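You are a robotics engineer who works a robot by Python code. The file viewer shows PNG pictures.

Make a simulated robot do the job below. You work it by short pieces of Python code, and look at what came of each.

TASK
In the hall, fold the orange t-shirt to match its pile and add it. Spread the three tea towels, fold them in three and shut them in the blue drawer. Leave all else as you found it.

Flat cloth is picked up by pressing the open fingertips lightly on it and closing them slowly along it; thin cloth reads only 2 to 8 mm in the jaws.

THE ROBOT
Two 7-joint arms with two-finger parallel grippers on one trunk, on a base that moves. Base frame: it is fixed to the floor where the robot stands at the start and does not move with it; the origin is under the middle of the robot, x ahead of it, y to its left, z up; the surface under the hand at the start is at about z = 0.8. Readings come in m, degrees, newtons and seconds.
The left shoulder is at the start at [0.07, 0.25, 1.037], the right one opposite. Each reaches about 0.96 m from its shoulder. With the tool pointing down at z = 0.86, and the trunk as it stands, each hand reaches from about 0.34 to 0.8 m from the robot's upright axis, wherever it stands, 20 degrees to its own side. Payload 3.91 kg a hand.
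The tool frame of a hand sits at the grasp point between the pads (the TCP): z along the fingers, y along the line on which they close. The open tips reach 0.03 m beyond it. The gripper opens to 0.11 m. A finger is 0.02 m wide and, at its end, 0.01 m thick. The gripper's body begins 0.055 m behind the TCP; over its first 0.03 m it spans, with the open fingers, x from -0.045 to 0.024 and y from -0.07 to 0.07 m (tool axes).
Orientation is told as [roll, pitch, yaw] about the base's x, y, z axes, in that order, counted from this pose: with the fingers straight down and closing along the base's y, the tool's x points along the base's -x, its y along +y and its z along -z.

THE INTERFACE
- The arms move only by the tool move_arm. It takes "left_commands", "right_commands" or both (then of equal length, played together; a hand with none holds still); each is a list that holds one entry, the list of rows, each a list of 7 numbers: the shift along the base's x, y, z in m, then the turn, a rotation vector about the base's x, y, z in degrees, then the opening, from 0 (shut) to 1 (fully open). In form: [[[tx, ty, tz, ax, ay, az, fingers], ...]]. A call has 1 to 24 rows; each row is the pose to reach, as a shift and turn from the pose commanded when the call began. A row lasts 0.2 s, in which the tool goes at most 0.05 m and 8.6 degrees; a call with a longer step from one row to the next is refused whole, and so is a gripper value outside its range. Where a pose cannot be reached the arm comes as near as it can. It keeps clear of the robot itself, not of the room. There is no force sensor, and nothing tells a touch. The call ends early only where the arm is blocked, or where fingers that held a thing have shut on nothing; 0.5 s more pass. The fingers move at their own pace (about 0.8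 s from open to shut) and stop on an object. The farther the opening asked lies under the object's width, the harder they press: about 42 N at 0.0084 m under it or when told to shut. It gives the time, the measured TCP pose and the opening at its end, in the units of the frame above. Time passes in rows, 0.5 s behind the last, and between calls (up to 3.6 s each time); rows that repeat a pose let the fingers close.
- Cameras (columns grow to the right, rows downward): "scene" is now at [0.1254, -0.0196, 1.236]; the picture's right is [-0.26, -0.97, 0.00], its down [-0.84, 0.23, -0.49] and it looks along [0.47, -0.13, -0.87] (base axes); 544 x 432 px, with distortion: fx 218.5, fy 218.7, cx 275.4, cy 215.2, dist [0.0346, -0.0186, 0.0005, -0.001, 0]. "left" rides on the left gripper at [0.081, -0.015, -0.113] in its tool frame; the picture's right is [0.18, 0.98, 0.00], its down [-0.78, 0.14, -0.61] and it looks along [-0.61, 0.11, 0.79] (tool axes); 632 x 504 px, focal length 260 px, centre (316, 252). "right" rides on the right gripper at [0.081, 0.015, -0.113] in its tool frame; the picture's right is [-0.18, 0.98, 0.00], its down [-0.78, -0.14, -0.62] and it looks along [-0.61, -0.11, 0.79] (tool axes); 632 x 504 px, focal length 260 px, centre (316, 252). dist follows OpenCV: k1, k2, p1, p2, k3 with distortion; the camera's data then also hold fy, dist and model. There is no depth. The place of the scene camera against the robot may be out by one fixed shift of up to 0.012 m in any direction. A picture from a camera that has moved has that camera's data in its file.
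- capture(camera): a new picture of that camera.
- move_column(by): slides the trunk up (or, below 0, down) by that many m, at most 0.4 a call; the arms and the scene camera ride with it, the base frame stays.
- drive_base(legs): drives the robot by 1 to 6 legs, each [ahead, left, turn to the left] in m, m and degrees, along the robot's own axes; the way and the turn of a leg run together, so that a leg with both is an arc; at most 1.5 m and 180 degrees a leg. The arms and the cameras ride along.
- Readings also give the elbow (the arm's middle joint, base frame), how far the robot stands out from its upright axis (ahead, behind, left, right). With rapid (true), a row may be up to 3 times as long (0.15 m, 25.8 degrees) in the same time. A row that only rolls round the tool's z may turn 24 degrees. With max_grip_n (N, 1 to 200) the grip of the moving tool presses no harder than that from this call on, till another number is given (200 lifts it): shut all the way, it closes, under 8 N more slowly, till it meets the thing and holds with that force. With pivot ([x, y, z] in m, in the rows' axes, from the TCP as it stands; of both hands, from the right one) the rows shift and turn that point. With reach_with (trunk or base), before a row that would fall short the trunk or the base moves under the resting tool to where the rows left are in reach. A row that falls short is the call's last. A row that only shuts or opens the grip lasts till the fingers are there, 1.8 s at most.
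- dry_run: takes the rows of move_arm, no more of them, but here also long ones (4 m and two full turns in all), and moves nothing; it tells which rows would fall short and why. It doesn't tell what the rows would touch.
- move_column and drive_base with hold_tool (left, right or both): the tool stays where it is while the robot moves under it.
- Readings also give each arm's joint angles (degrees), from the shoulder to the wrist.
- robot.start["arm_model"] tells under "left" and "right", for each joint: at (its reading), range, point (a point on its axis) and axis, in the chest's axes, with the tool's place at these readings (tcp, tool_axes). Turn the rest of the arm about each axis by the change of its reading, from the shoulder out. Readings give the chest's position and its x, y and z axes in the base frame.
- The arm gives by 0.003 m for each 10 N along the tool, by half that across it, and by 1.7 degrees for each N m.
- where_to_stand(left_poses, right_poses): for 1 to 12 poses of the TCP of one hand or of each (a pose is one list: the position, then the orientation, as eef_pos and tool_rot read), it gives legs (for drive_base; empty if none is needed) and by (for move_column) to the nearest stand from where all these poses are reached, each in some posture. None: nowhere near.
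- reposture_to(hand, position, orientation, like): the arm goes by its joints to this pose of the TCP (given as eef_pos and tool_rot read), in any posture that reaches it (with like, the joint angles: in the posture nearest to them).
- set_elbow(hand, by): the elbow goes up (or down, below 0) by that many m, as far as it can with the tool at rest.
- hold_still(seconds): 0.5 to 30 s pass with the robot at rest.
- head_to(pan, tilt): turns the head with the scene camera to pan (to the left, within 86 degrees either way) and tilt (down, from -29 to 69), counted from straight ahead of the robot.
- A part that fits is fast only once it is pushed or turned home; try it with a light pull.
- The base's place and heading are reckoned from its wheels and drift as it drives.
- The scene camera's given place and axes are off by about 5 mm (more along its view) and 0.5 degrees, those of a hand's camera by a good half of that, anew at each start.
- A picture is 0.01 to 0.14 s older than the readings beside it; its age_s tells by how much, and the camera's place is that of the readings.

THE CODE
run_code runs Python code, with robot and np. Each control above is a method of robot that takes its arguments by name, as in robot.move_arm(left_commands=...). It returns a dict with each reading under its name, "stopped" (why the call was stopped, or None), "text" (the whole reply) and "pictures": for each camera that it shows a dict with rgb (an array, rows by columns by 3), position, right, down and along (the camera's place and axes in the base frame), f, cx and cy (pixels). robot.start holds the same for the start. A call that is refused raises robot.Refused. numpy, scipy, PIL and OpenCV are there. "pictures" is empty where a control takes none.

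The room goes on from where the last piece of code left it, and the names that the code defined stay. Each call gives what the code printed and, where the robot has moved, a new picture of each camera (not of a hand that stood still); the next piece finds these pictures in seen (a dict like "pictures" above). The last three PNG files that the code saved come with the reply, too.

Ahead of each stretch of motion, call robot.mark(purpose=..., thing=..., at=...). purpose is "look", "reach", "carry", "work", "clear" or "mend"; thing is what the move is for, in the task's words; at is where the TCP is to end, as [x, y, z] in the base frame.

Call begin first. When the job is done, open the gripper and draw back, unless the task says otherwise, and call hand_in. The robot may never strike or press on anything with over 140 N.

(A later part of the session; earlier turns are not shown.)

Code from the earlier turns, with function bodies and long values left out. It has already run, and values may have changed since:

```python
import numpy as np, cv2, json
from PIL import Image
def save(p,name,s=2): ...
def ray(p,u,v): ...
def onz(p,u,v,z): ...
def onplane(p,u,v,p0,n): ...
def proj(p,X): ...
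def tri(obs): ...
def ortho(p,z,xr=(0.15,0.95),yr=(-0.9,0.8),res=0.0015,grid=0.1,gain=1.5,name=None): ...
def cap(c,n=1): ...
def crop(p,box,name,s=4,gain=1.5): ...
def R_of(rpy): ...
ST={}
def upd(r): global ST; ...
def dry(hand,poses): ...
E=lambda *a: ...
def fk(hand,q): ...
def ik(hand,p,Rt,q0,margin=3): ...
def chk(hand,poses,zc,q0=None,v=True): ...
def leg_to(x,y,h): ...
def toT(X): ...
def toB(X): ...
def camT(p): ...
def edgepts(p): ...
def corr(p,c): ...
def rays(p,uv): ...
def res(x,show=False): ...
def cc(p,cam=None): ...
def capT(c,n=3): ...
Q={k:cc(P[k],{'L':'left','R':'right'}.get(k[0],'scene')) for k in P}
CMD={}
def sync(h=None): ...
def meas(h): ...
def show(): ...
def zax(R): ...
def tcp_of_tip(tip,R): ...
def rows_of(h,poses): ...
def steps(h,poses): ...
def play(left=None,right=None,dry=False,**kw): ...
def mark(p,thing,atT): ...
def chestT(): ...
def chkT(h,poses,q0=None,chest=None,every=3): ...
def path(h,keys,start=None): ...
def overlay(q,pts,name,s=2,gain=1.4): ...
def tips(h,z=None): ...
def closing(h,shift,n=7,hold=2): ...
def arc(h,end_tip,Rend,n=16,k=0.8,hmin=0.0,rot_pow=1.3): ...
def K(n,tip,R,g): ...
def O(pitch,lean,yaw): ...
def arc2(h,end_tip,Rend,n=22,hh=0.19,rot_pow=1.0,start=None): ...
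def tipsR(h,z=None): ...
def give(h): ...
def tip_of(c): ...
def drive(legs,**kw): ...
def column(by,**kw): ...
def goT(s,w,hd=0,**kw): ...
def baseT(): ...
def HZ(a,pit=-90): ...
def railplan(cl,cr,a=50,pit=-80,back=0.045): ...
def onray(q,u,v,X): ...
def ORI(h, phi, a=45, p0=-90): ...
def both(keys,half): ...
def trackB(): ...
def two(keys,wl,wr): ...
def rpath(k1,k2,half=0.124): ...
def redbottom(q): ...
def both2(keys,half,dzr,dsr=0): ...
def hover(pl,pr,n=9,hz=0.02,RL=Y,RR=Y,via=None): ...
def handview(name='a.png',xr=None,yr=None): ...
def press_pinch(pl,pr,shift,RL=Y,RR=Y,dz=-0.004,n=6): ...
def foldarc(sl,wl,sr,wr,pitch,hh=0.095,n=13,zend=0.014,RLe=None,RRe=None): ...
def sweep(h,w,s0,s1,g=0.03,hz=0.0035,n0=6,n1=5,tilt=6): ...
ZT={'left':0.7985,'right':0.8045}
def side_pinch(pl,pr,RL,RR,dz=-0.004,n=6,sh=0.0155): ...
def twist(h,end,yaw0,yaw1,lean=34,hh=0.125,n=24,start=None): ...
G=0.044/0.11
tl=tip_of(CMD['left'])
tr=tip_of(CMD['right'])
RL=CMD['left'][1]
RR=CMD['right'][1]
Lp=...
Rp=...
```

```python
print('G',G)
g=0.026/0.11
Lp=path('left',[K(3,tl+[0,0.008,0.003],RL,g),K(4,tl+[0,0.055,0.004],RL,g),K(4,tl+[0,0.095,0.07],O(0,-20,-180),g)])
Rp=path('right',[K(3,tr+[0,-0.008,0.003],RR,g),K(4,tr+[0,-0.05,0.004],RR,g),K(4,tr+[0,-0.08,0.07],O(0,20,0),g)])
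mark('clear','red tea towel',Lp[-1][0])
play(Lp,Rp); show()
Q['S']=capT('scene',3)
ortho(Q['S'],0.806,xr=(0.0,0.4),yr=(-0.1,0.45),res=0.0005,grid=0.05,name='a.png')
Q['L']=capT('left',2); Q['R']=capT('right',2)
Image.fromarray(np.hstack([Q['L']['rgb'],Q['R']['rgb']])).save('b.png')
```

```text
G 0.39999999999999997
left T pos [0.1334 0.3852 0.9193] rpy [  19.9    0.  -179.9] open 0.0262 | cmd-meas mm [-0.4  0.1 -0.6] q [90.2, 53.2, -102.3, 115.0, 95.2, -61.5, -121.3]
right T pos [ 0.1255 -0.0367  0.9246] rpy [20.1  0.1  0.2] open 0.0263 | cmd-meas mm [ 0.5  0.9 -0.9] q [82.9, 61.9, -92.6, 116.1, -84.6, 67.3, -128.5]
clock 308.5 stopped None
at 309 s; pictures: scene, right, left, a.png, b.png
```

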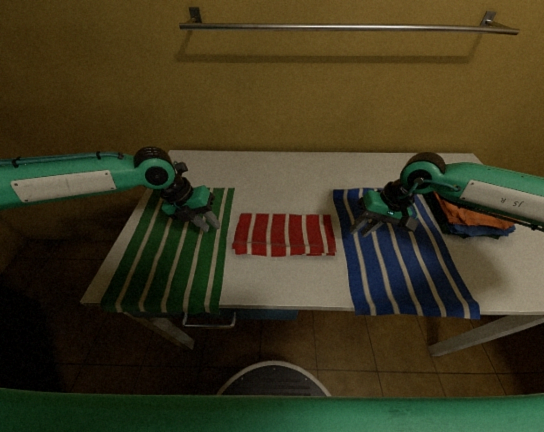

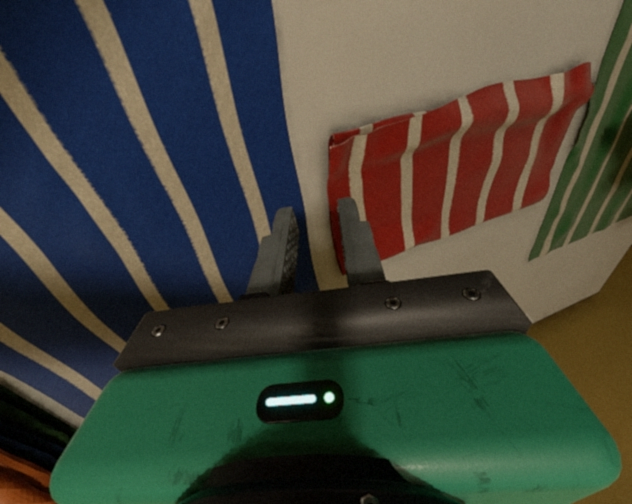

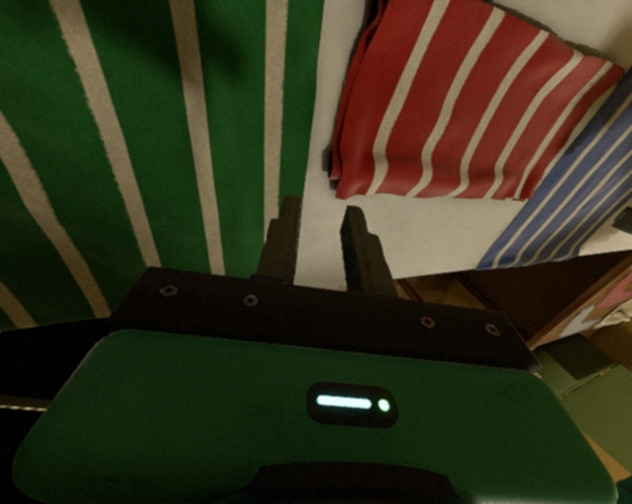

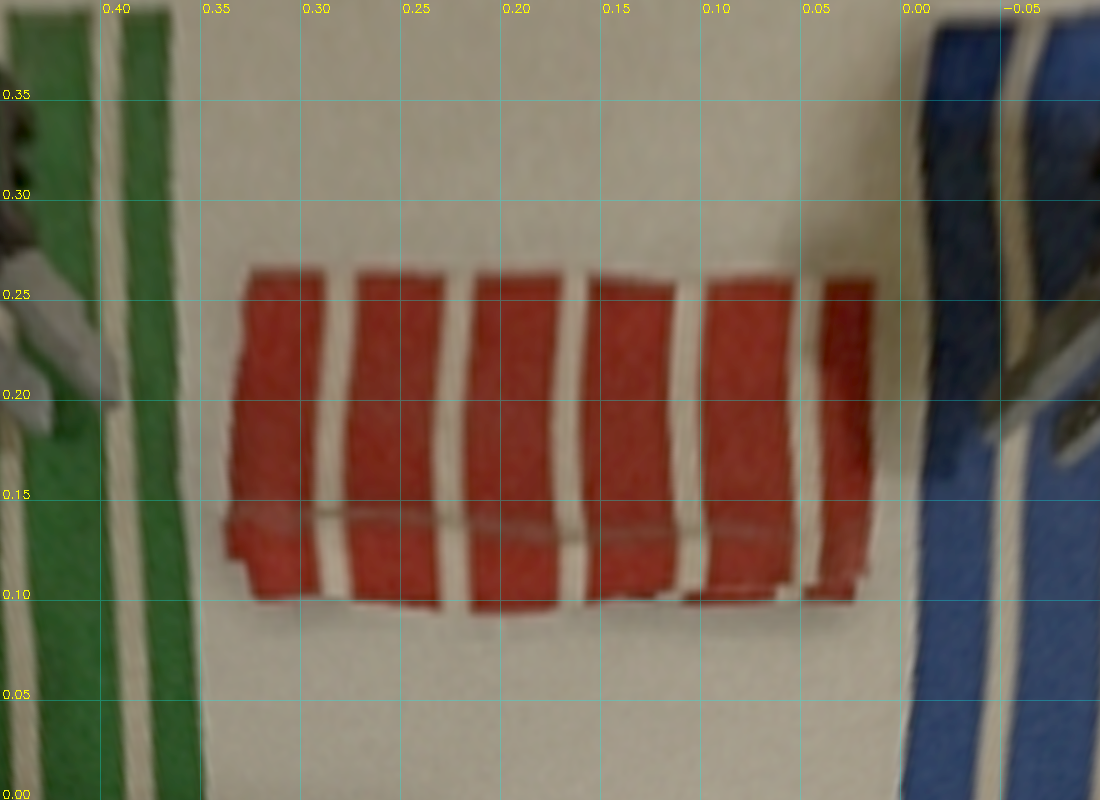

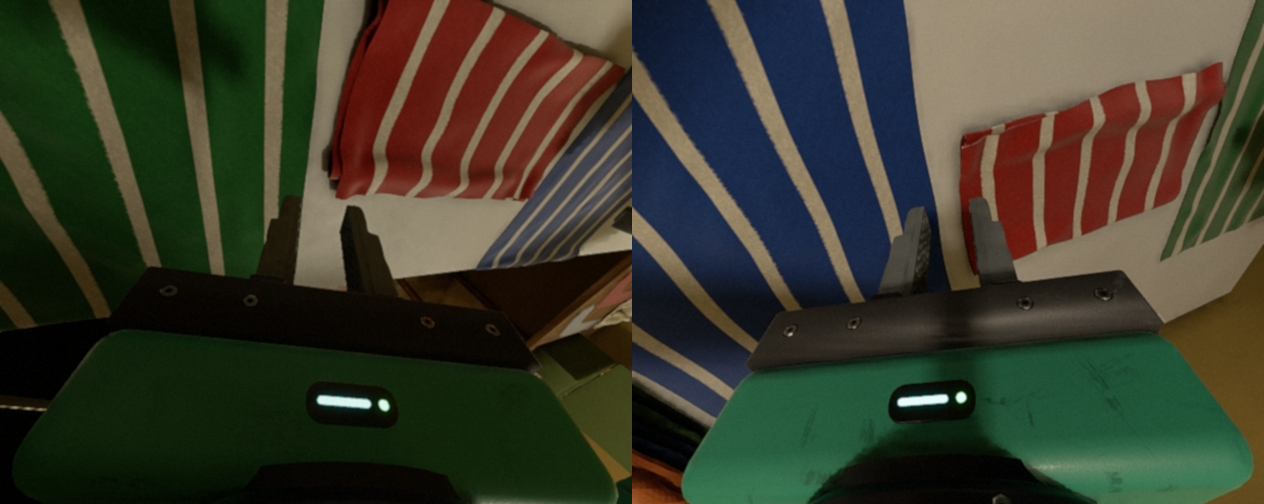

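```python
ortho(Q['S'],0.801,xr=(-0.12,0.45),yr=(0.25,0.78),res=0.0006,grid=0.05,name='a.png')
c,A=chestT(); print(c,baseT())
def simfold(bs,bw,pl,pr,el,er,near=True):
    b=baseT(); ch=(c+np.array([bs-b[0],bw-b[1],0]),A)
    for h,p,e in(('left',pl,el),('right',pr,er)):
        y0,y1=((-180,0) if (h=='left')==near else (0,-180))
        R0=O(0,0,y0); st=[tcp_of_tip([p[0],p[1],ZT[h]],R0),R0,0]
        poses=[tuple(st)]+twist(h,[e[0],e[1],ZT[h]+0.02],y0,y1,hh=0.1,start=st)
        chkT(h,poses,chest=ch,every=4)
simfold(-0.38,0.35,(-0.028,0.61),(-0.028,0.395),(0.2,0.625),(0.2,0.40))
```

```text
[-0.3775  0.2021  1.1756] (array([-0.38 ,  0.198]), 0.0)
Traceback (most recent call last):
  File "code107", line 10, in <module>
    simfold(-0.38,0.35,(-0.028,0.61),(-0.028,0.395),(0.2,0.625),(0.2,0.40))
    ~~~~~~~^^^^^^^^^^^^^^^^^^^^^^^^^^^^^^^^^^^^^^^^^^^^^^^^^^^^^^^^^^^^^^^^
  File "code107", line 4, in simfold
    b=baseT(); ch=(c+np.array([bs-b[0],bw-b[1],0]),A)
                     ~~~~~~~~^^^^^^^^^^^^^^^^^^^^^
ValueError: setting an array element with a sequence. The requested array has an inhomogeneous shape after 1 dimensions. The detected shape was (3,) + inhomogeneous part.
at 309 s; pictures: a.png
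```

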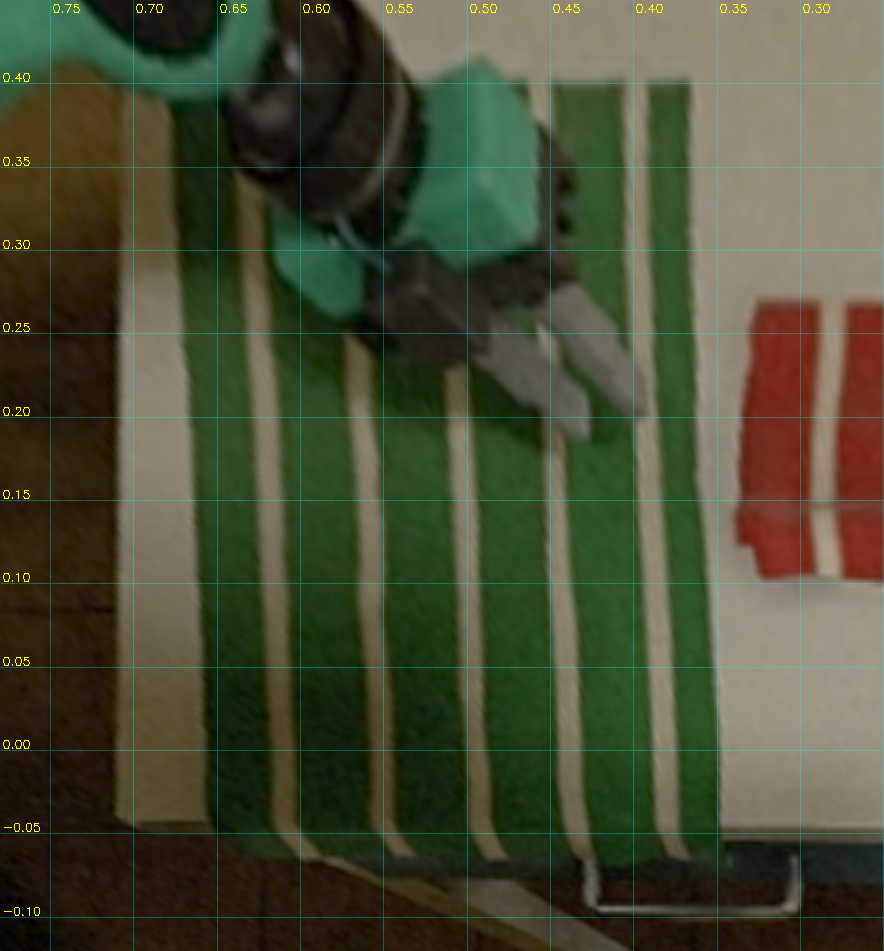

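```python
def simfold(bs,bw,pl,pr,el,er,near=True,every=4):
    c,A=chestT(); b=baseT()[0]; ch=(c+np.array([bs-b[0],bw-b[1],0]),A)
    for h,p,e in(('left',pl,el),('right',pr,er)):
        y0,y1=((-180,0) if (h=='left')==near else (0,-180))
        R0=O(0,0,y0); st=[tcp_of_tip([p[0],p[1],ZT[h]],R0),R0,0]
        poses=[tuple(st)]+twist(h,[e[0],e[1],ZT[h]+0.02],y0,y1,hh=0.1,start=st)
        chkT(h,poses,chest=ch,every=every)
simfold(-0.38,0.35,(-0.035,0.61),(-0.035,0.395),(0.2,0.625),(0.2,0.40))
print([ (j['range']) for j in robot.start['arm_model']['left']['joints']] if 'joints' in robot.start['arm_model']['left'] else robot.start['arm_model']['left'].keys())
```

```text
left 0 [-0.04  0.61  0.83] err 0.0 0.0 [  82.   62. -114.  137.   63.  -72. -100.] elb [-0.11  0.95  1.14]
left 4 [-0.    0.62  0.87] err 0.0 0.0 [  84.   72. -107.  134.   79.  -63.  -87.] elb [-0.17  0.98  1.15]
left 8 [0.04 0.63 0.91] err 0.0 0.0 [  86.   76. -102.  128.   97.  -59.  -73.] elb [-0.19  0.99  1.16]
left 12 [0.08 0.63 0.93] err 0.0 0.0 [  87.   74. -100.  119.  109.  -57.  -54.] elb [-0.18  0.98  1.17]
left 16 [0.13 0.64 0.92] err 0.0 0.0 [  87.   69. -102.  110.  114.  -56.  -30.] elb [-0.15  0.97  1.16]
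left 20 [0.17 0.64 0.88] err 0.0 0.0 [  86.   63. -105.  101.  117.  -53.   -6.] elb [-0.11  0.95  1.16]
left 24 [0.2  0.64 0.84] err 0.0 0.0 [  85.   58. -109.   93.  121.  -51.   17.] elb [-0.09  0.93  1.15]
right 0 [-0.04  0.4   0.83] err 0.0 0.0 [  74.   12. -101.  119. -111.   85.  -71.] elb [0.07 0.04 1.06]
right 4 [-0.    0.39  0.88] err 0.0 0.0 [  71.   22.  -91.  123. -112.   79.  -49.] elb [ 0.05 -0.02  1.05]
right 8 [0.04 0.38 0.92] err 0.0 0.0 [  68.   28.  -81.  122. -108.   73.  -29.] elb [ 0.03 -0.06  1.04]
right 12 [0.08 0.38 0.94] err 0.0 0.0 [  65.   30.  -74.  117. -104.   70.   -8.] elb [ 0.01 -0.08  1.03]
right 16 [0.13 0.38 0.92] err 0.0 0.0 [  62.   29.  -71.  109. -102.   69.   13.] elb [ 0.01 -0.07  1.01]
right 20 [0.17 0.38 0.89] err 0.0 0.0 [  59.   26.  -70.  100. -103.   68.   35.] elb [ 0.01 -0.05  0.99]
right 24 [0.2  0.38 0.85] err 0.0 0.0 [  56.   23.  -68.   92. -104.   68.   58.] elb [ 0.   -0.04  0.97]
dict_keys(['at', 'range', 'point', 'axis', 'slides', 'tcp', 'tool_axes'])
at 309 s; pictures: none, as the robot has not moved
```

```python
G=0.4
pl=(-0.033,0.625); pr=(-0.033,0.378)
mark('reach','green tea towel',[pl[0],pl[1],0.83])
goT(-0.38,0.33,0); print(baseT())
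Lp,Rp=hover(pl,pr,n=10,hz=0.022,RL=O(0,0,-180),RR=O(0,0,0))
r=play(Lp,Rp,dry=True)
if 'every row is in reach' in r['text']:
    play(Lp,Rp); show(); handview()
    print(ST['left_elbow'] if 'left_elbow' in ST else [k for k in ST])
```

```text
(array([-0.381,  0.337]), -0.1)
left 10 rows, max step [0.028 1.99 ]
right 10 rows, max step [0.044 2.02 ]
every row is in reach
left T pos [-0.0324  0.627   0.8505] rpy [   0.     0.2 -179.7] open 0.0442 | cmd-meas mm [-0.6 -2.   0. ] q [87.2, 69.9, -115.7, 138.9, 66.9, -72.6, -106.8]
right T pos [-0.0328  0.3799  0.8583] rpy [-0.1  0.2  0.2] open 0.0443 | cmd-meas mm [-0.2 -1.9 -1.8] q [78.8, 11.0, -101.6, 119.7, -106.4, 83.8, -69.5]
clock 312.5 stopped None
[-0.0521, 0.7752, 1.1601]
at 313 s; pictures: scene, right, left, a.png
```

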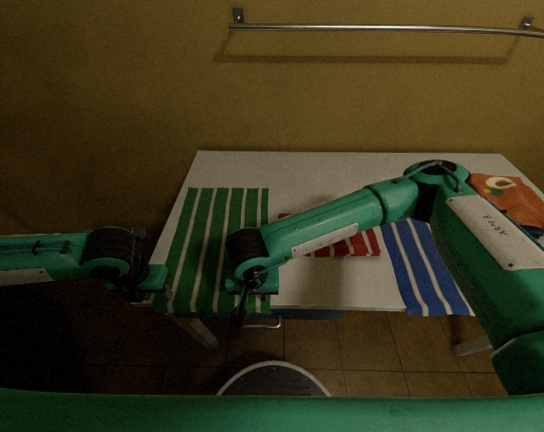

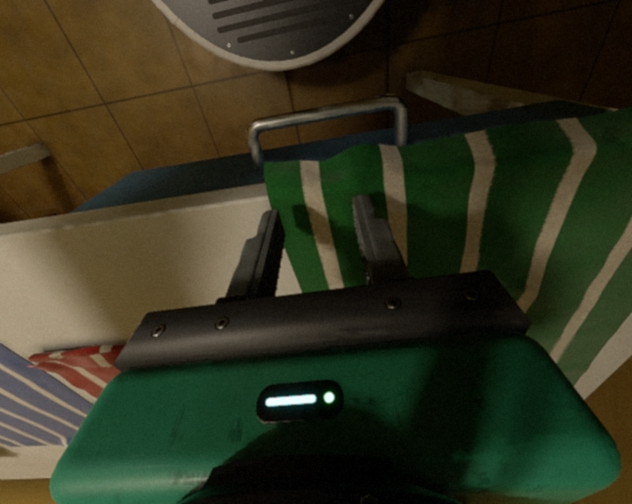

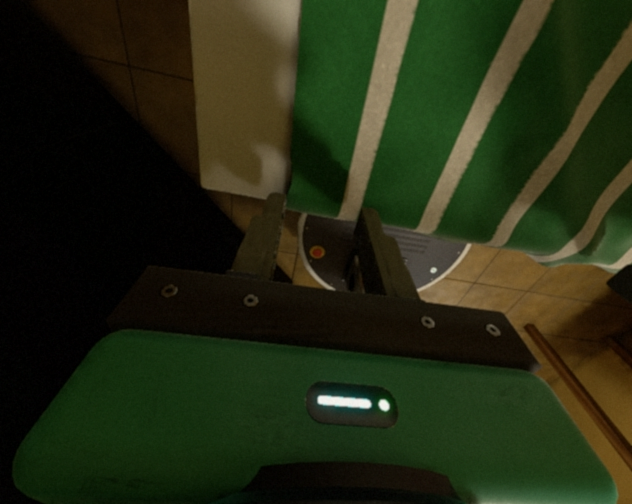

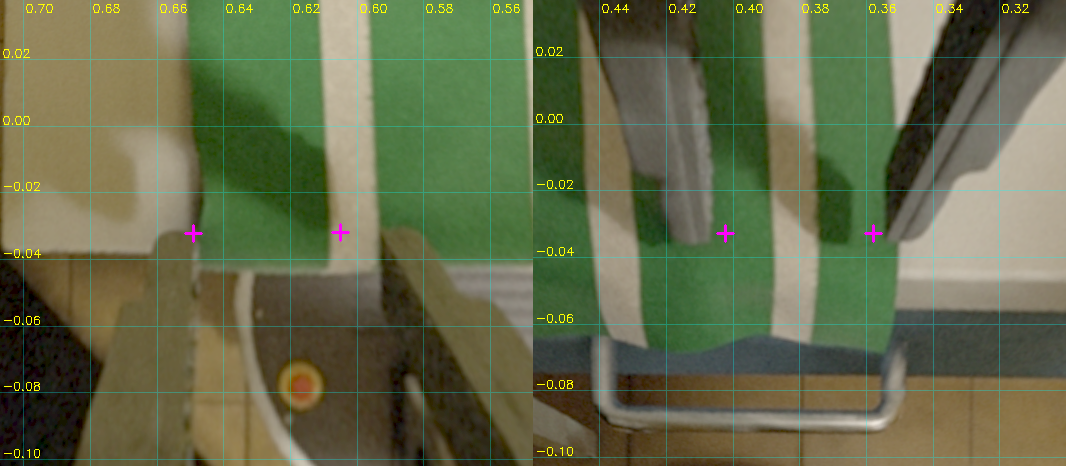

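```python
Q['Rh']=Q['R']; Q['Sh']=capT('scene',3); Q['Sh0']=Q['S']
pl=(-0.028,0.617); pr=(-0.034,0.380)
mark('reach','green tea towel',[pl[0],pl[1],0.826])
side_pinch(pl,pr,O(0,0,-180),O(0,0,0),dz=-0.004,n=7,sh=0.021)
Q['L']=capT('left',1); Q['R']=capT('right',1)
```

```text
give {'left': 3.8999999999999035, 'right': 3.6999999999999256}
left T pos [-0.0272  0.5998  0.8282] rpy [  -0.1    0.1 -180. ] open 0.0022 | cmd-meas mm [-0.8 -3.8 -3.1] q [83.5, 63.4, -115.5, 136.8, 63.9, -71.6, -101.6]
right T pos [-0.0342  0.403   0.8345] rpy [-0.4  0.1  0.3] open 0.0022 | cmd-meas mm [ 0.2 -2.  -3.6] q [76.6, 7.3, -103.2, 115.3, -108.4, 83.0, -69.6]
clock 315.3 stopped None
at 315 s; pictures: scene, right, left
```

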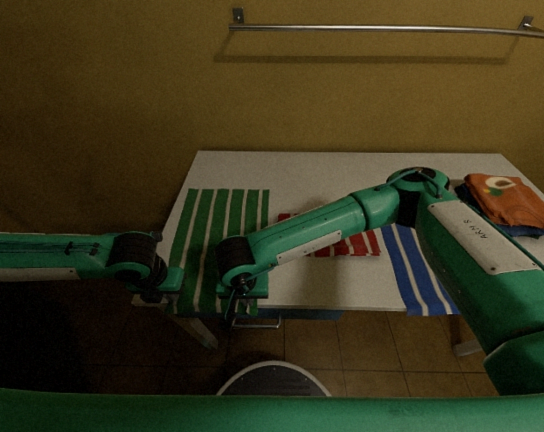

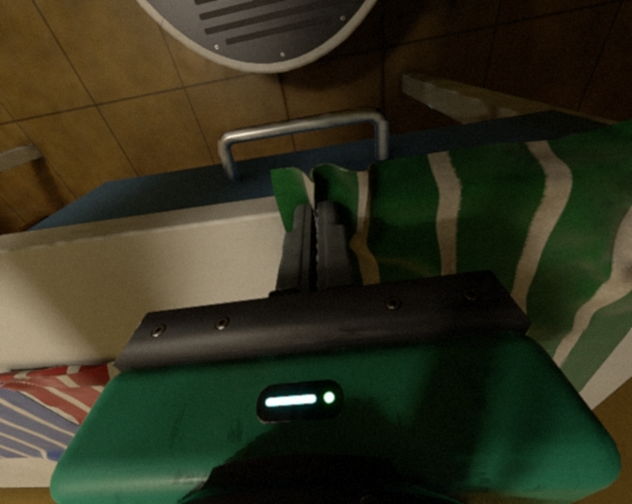

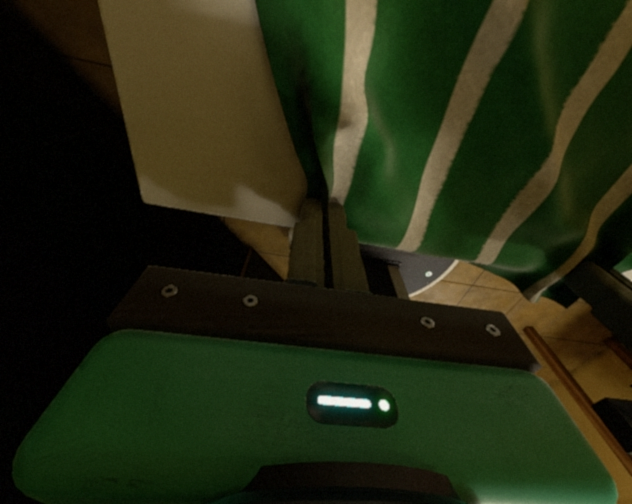

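```python
show()
Lp=twist('left',[0.195,0.609,ZT['left']+0.021],-180,0,hh=0.095)
Rp=twist('right',[0.200,0.412,ZT['right']+0.021],0,-180,hh=0.095)
r=play(Lp,Rp,dry=True)
if 'every row is in reach' in r['text']:
    mark('work','green tea towel',Lp[-1][0])
    play(Lp,Rp); show()
    Q['S']=capT('scene',3)
    ortho(Q['S'],0.804,xr=(-0.08,0.45),yr=(0.25,0.78),res=0.0006,grid=0.05,name='a.png')
```

```text
left T pos [-0.0272  0.5998  0.8282] rpy [  -0.1    0.1 -180. ] open 0.0022 | cmd-meas mm [-0.8 -3.8 -3.1] q [83.5, 63.4, -115.5, 136.8, 63.9, -71.6, -101.6]
right T pos [-0.0342  0.403   0.8345] rpy [-0.4  0.1  0.3] open 0.0022 | cmd-meas mm [ 0.2 -2.  -3.6] q [76.6, 7.3, -103.2, 115.3, -108.4, 83.0, -69.6]
clock 315.3 stopped None
left 24 rows, max step [0.015 8.311]
right 24 rows, max step [0.015 8.311]
every row is in reach
left T pos [0.1962 0.6288 0.8439] rpy [-33.8   0.2  -0.2] open 0.002 | cmd-meas mm [-1.2 -3.   0.5] q [86.5, 59.1, -110.8, 94.5, 121.3, -50.6, 17.4]
right T pos [0.2    0.3964 0.8511] rpy [ -33.9    0.3 -179.9] open 0.0022 | cmd-meas mm [-0.  -1.2 -0.7] q [57.6, 19.9, -70.0, 90.7, -104.9, 66.7, 60.8]
clock 321.3 stopped None
at 321 s; pictures: scene, right, left, a.png
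```

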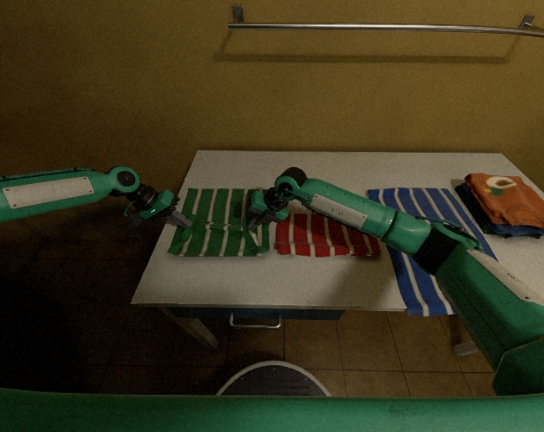

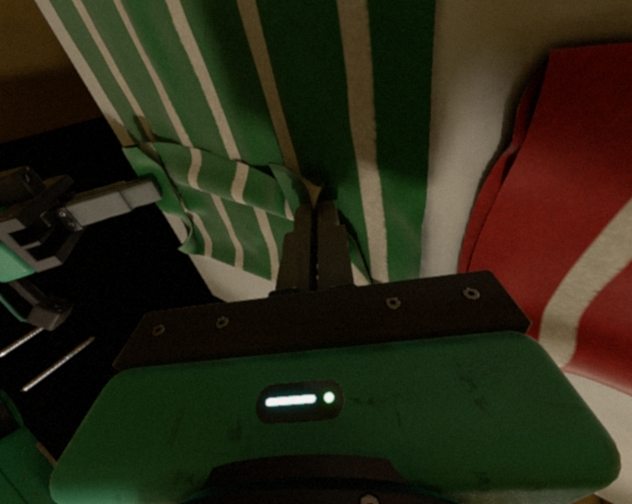

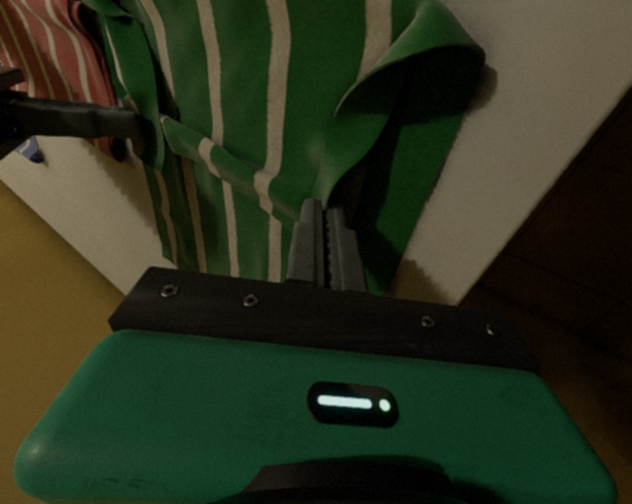

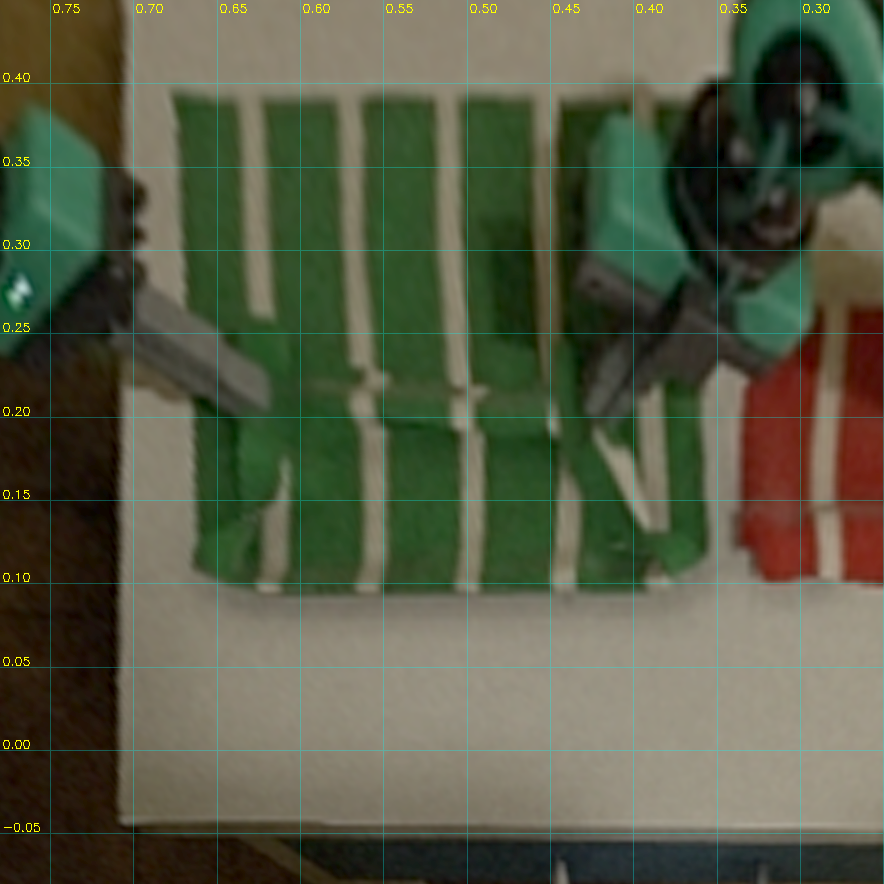

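```python
Q['L']=capT('left',3); Q['R']=capT('right',3)
crop(Q['L'],(100,0,500,290),'a.png',s=3,gain=2.0)
crop(Q['R'],(90,90,400,300),'b.png',s=4,gain=2.0)
crop(Q['S'],(155,175,290,270),'c.png',s=8,gain=1.8)
```

```text
at 321 s; pictures: a.png, b.png, c.png
```

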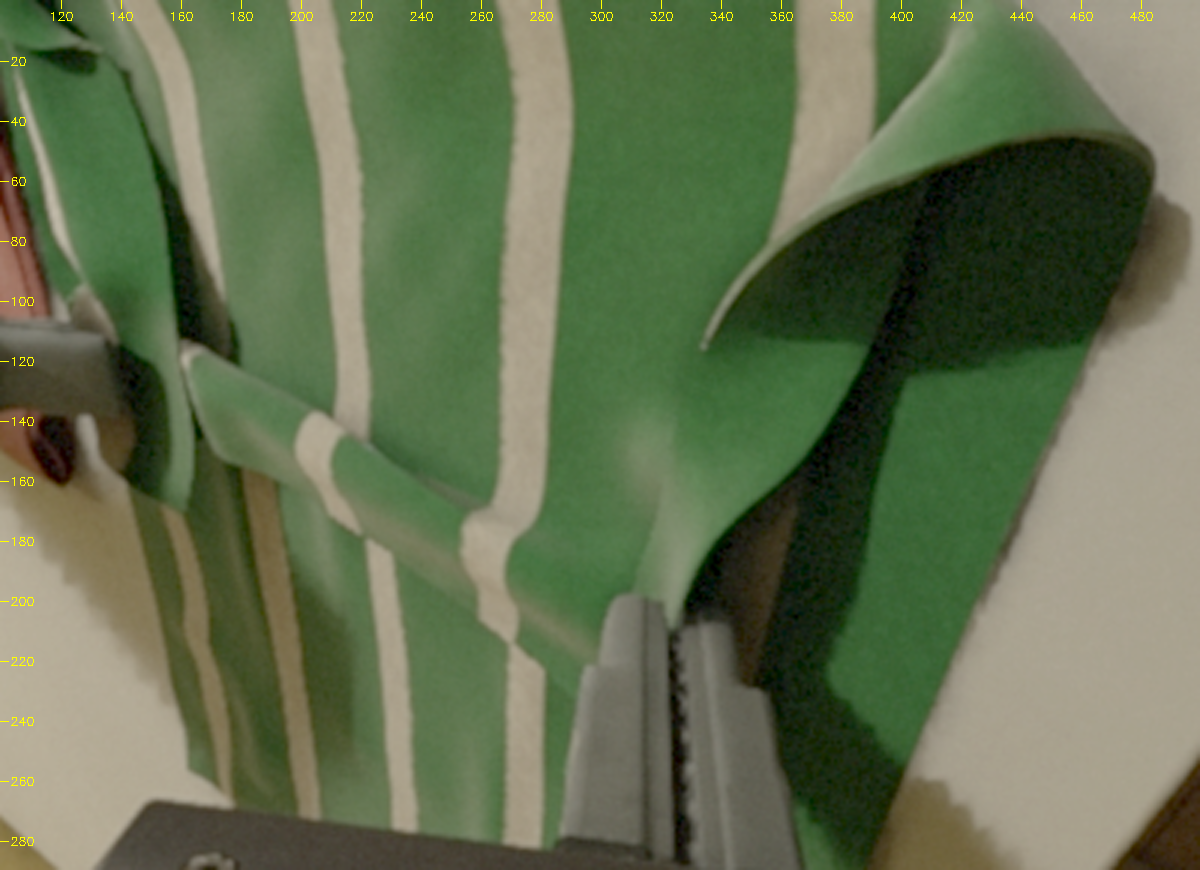

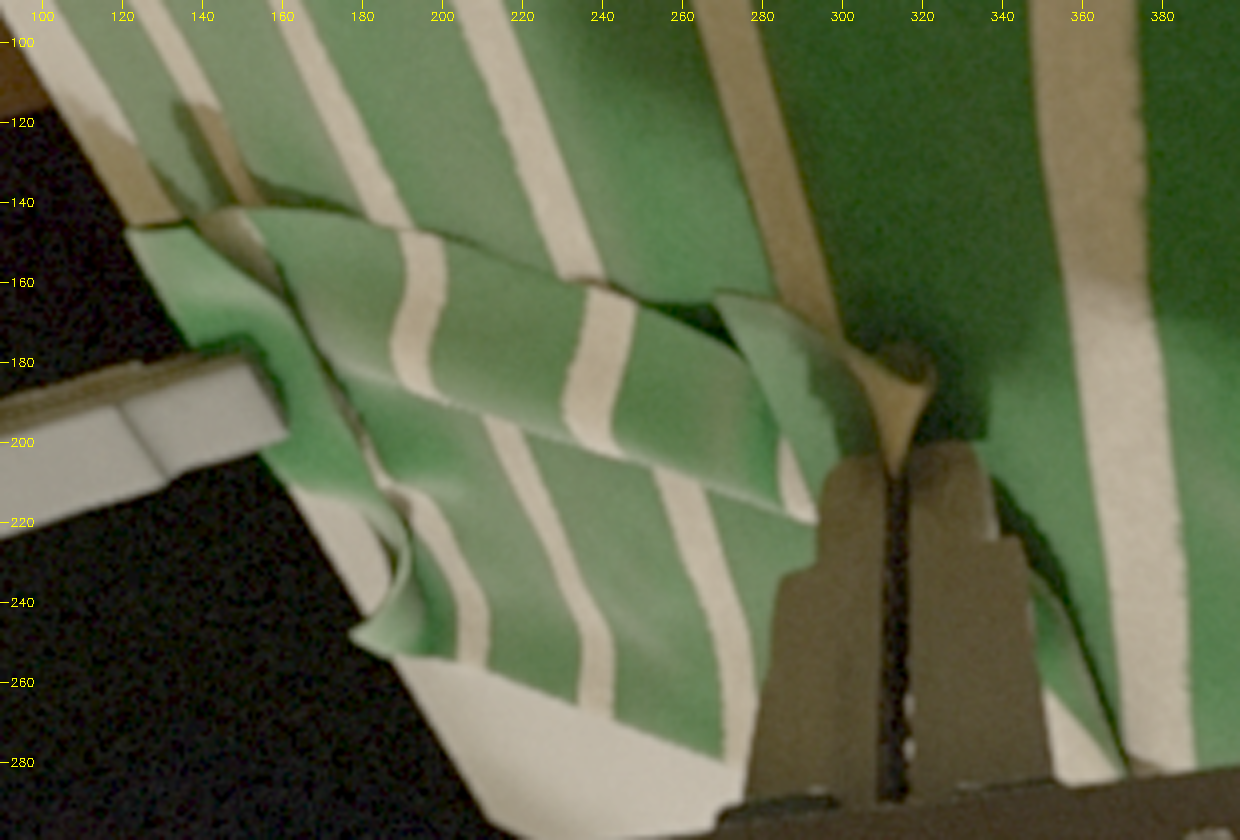

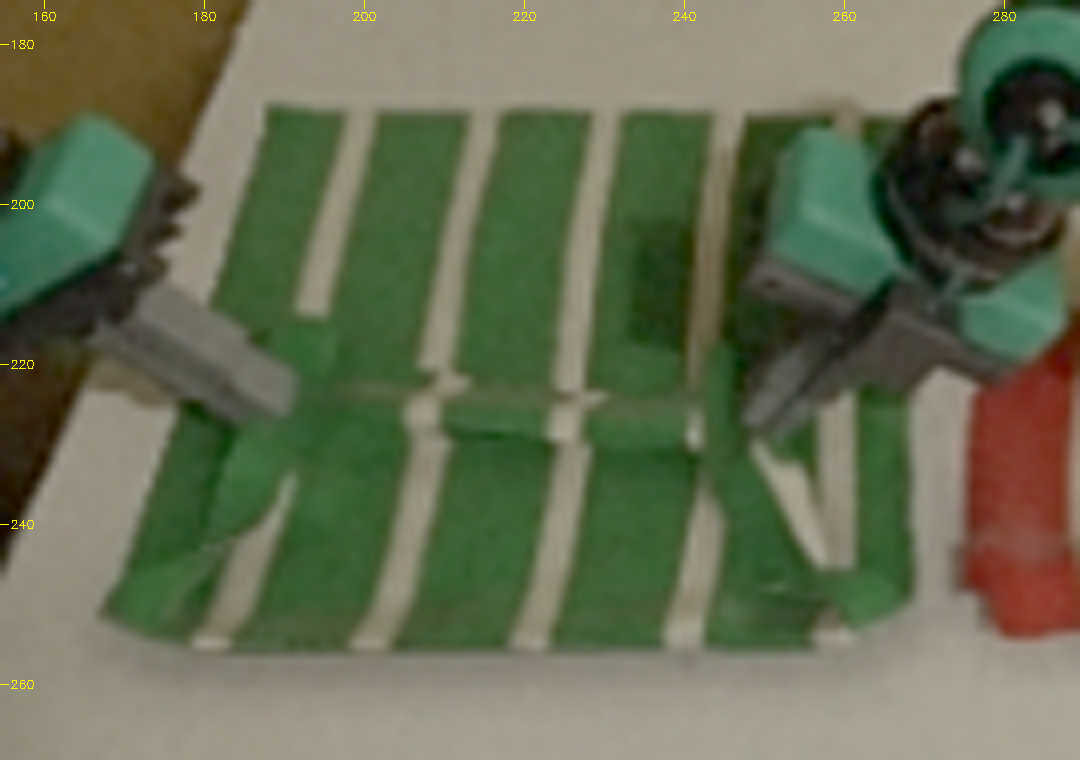

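```python
def release_keys(h,back,out=0.052,rise=0.004):
    t=tip_of(CMD[h]); R=CMD[h][1]; sg=1 if h=='left' else -1; g=0.026/0.11
    t1=t+[back,0,-0.002]
    return [K(2,t1,R,0.0),K(3,t1+[0,sg*0.008,0.004],R,g),K(4,t1+[0,sg*out,0.002+rise],R,g)],t1
kl,t1l=release_keys('left',-0.006); kr,t1r=release_keys('right',-0.006,out=0.047,rise=0.007)
pl=(0.388,0.645); pr=(0.388,0.395)
kl+= [K(4,t1l+[0.04,0.075,0.06],O(0,-22,0),0.3),K(7,(pl[0],pl[1],ZT['left']+0.022),O(0,0,0),G)]
kr+= [K(4,t1r+[0.04,-0.06,0.065],O(0,22,-180),0.3),K(7,(pr[0],pr[1],ZT['right']+0.022),O(0,0,-180),G)]
Lp=path('left',kl); Rp=path('right',kr)
r=play(Lp,Rp,dry=True)
```

```text
left 20 rows, max step [0.033 3.143]
right 20 rows, max step [0.032 3.143]
every row is in reach
at 321 s; pictures: scene
```

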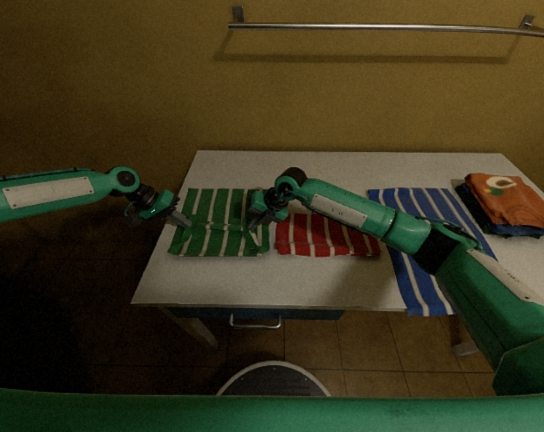

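```python
mark('clear','green tea towel',Lp[12][0])
play(Lp[:13],Rp[:13])
Q['S1']=capT('scene',2)
mark('reach','green tea towel',Lp[-1][0])
play(Lp[13:],Rp[13:]); show(); handview()
Q['S']=capT('scene',3)
im1=ortho(Q['S1'],0.804,xr=(0.03,0.45),yr=(0.28,0.75),res=0.0007,grid=0.05)
im2=ortho(Q['S'],0.804,xr=(0.03,0.45),yr=(0.28,0.75),res=0.0007,grid=0.05)
Image.fromarray(np.hstack([im1,im2])).save('b.png')
```

```text
left T pos [0.3886 0.6476 0.8503] rpy [0.1 0.4 0.1] open 0.0451 | cmd-meas mm [-0.6 -2.6  0.2] q [90.4, 27.2, -117.3, 51.6, 107.8, -69.4, 21.2]
right T pos [0.3891 0.397  0.8574] rpy [  -0.4    0.1 -179.9] open 0.0428 | cmd-meas mm [-1.1 -2.  -0.9] q [78.9, -18.9, -79.5, 9.9, -105.5, 81.5, 28.8]
clock 327.8 stopped None
at 328 s; pictures: scene, right, left, a.png, b.png
```

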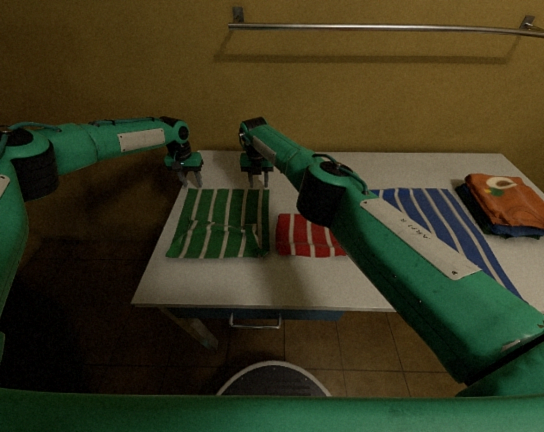

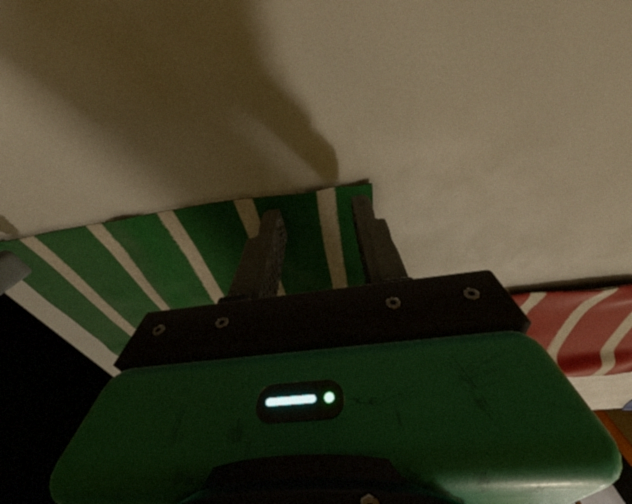

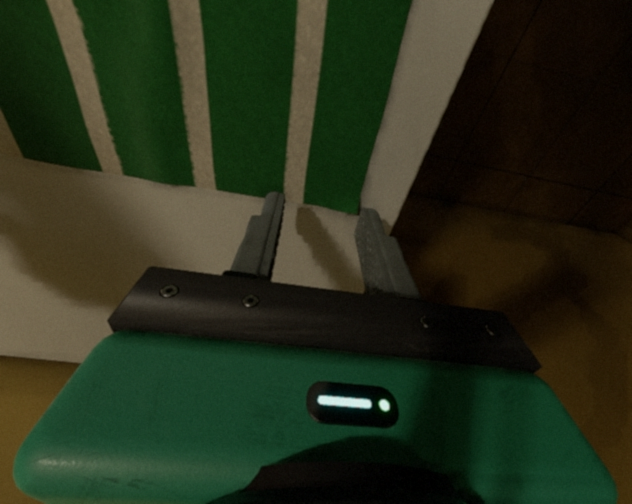

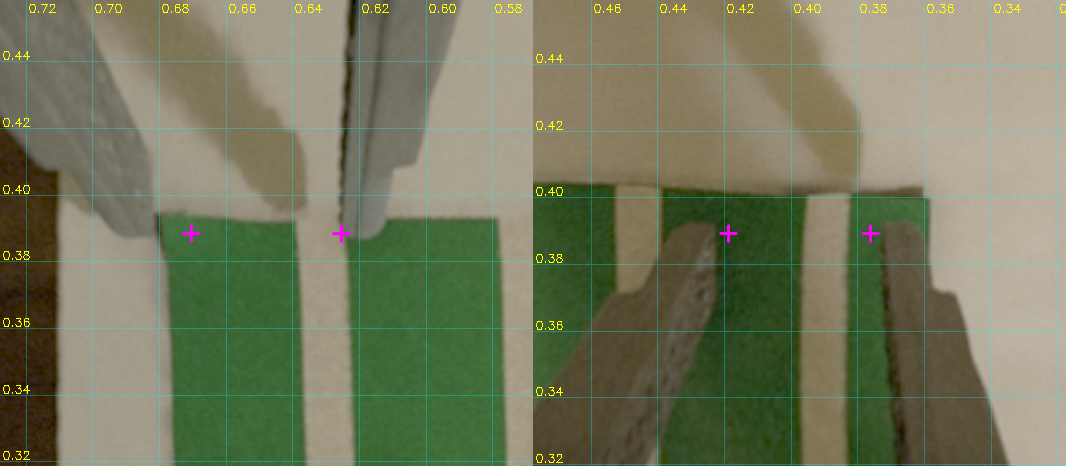

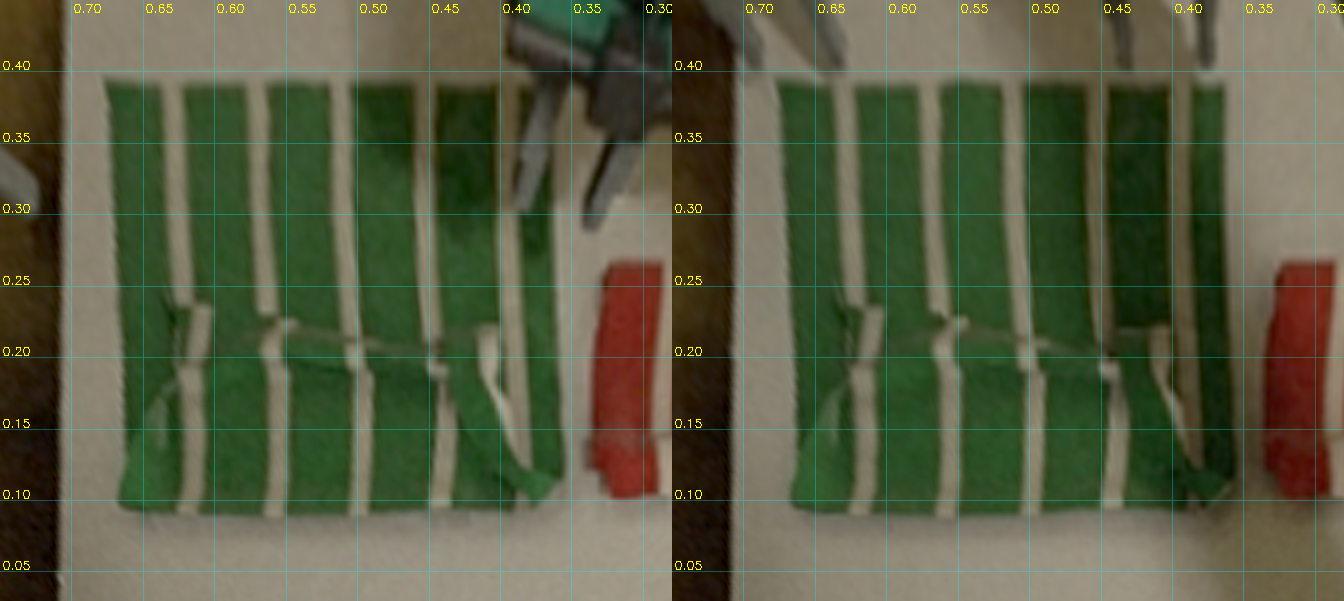

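```python
Q['S']=capT('scene',8)
crop(Q['S'],(155,195,285,270),'a.png',s=9,gain=2.0)
crop(Q['R'],(0,200,200,400),'b.png',s=4,gain=2.2)
```

```text
at 328 s; pictures: a.png, b.png
```

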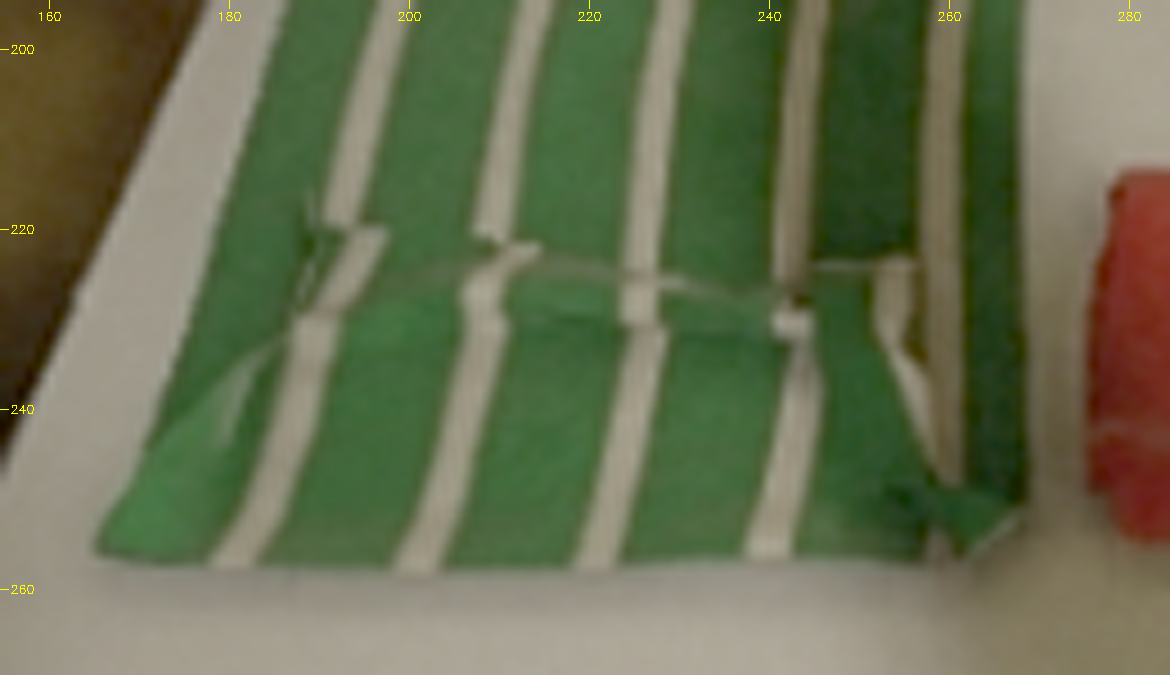

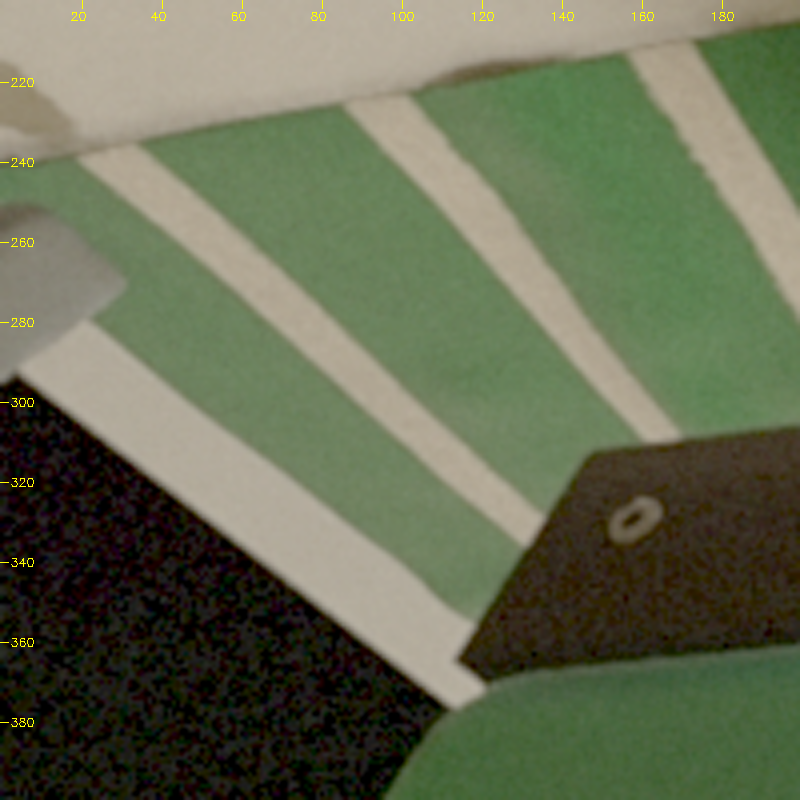

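```python
Lp=path('left',[K(8,(0.235,0.655,ZT['left']+0.065),O(0,0,0),G)])
Rp=path('right',[K(8,(0.19,0.38,ZT['right']+0.065),O(0,0,-180),G)])
mark('mend','green tea towel',Lp[-1][0])
play(Lp,Rp); show()
Q['L']=capT('left',3); Q['R']=capT('right',3)
crop(Q['L'],(100,0,500,290),'a.png',s=3,gain=2.0)
crop(Q['R'],(100,0,500,290),'b.png',s=3,gain=2.0)
```

```text
left T pos [0.2353 0.6571 0.8937] rpy [-0.1  0.1  0.2] open 0.0451 | cmd-meas mm [-0.3 -2.1 -0.2] q [103.9, 47.5, -123.6, 94.1, 98.3, -66.3, 42.3]
right T pos [0.1874 0.3802 0.9012] rpy [  -0.4    0.3 -180. ] open 0.0428 | cmd-meas mm [ 2.6 -0.2 -1.7] q [72.9, 11.4, -80.0, 88.7, -107.4, 95.3, 74.9]
clock 329.9 stopped None
at 330 s; pictures: scene, right, left, a.png, b.png
```

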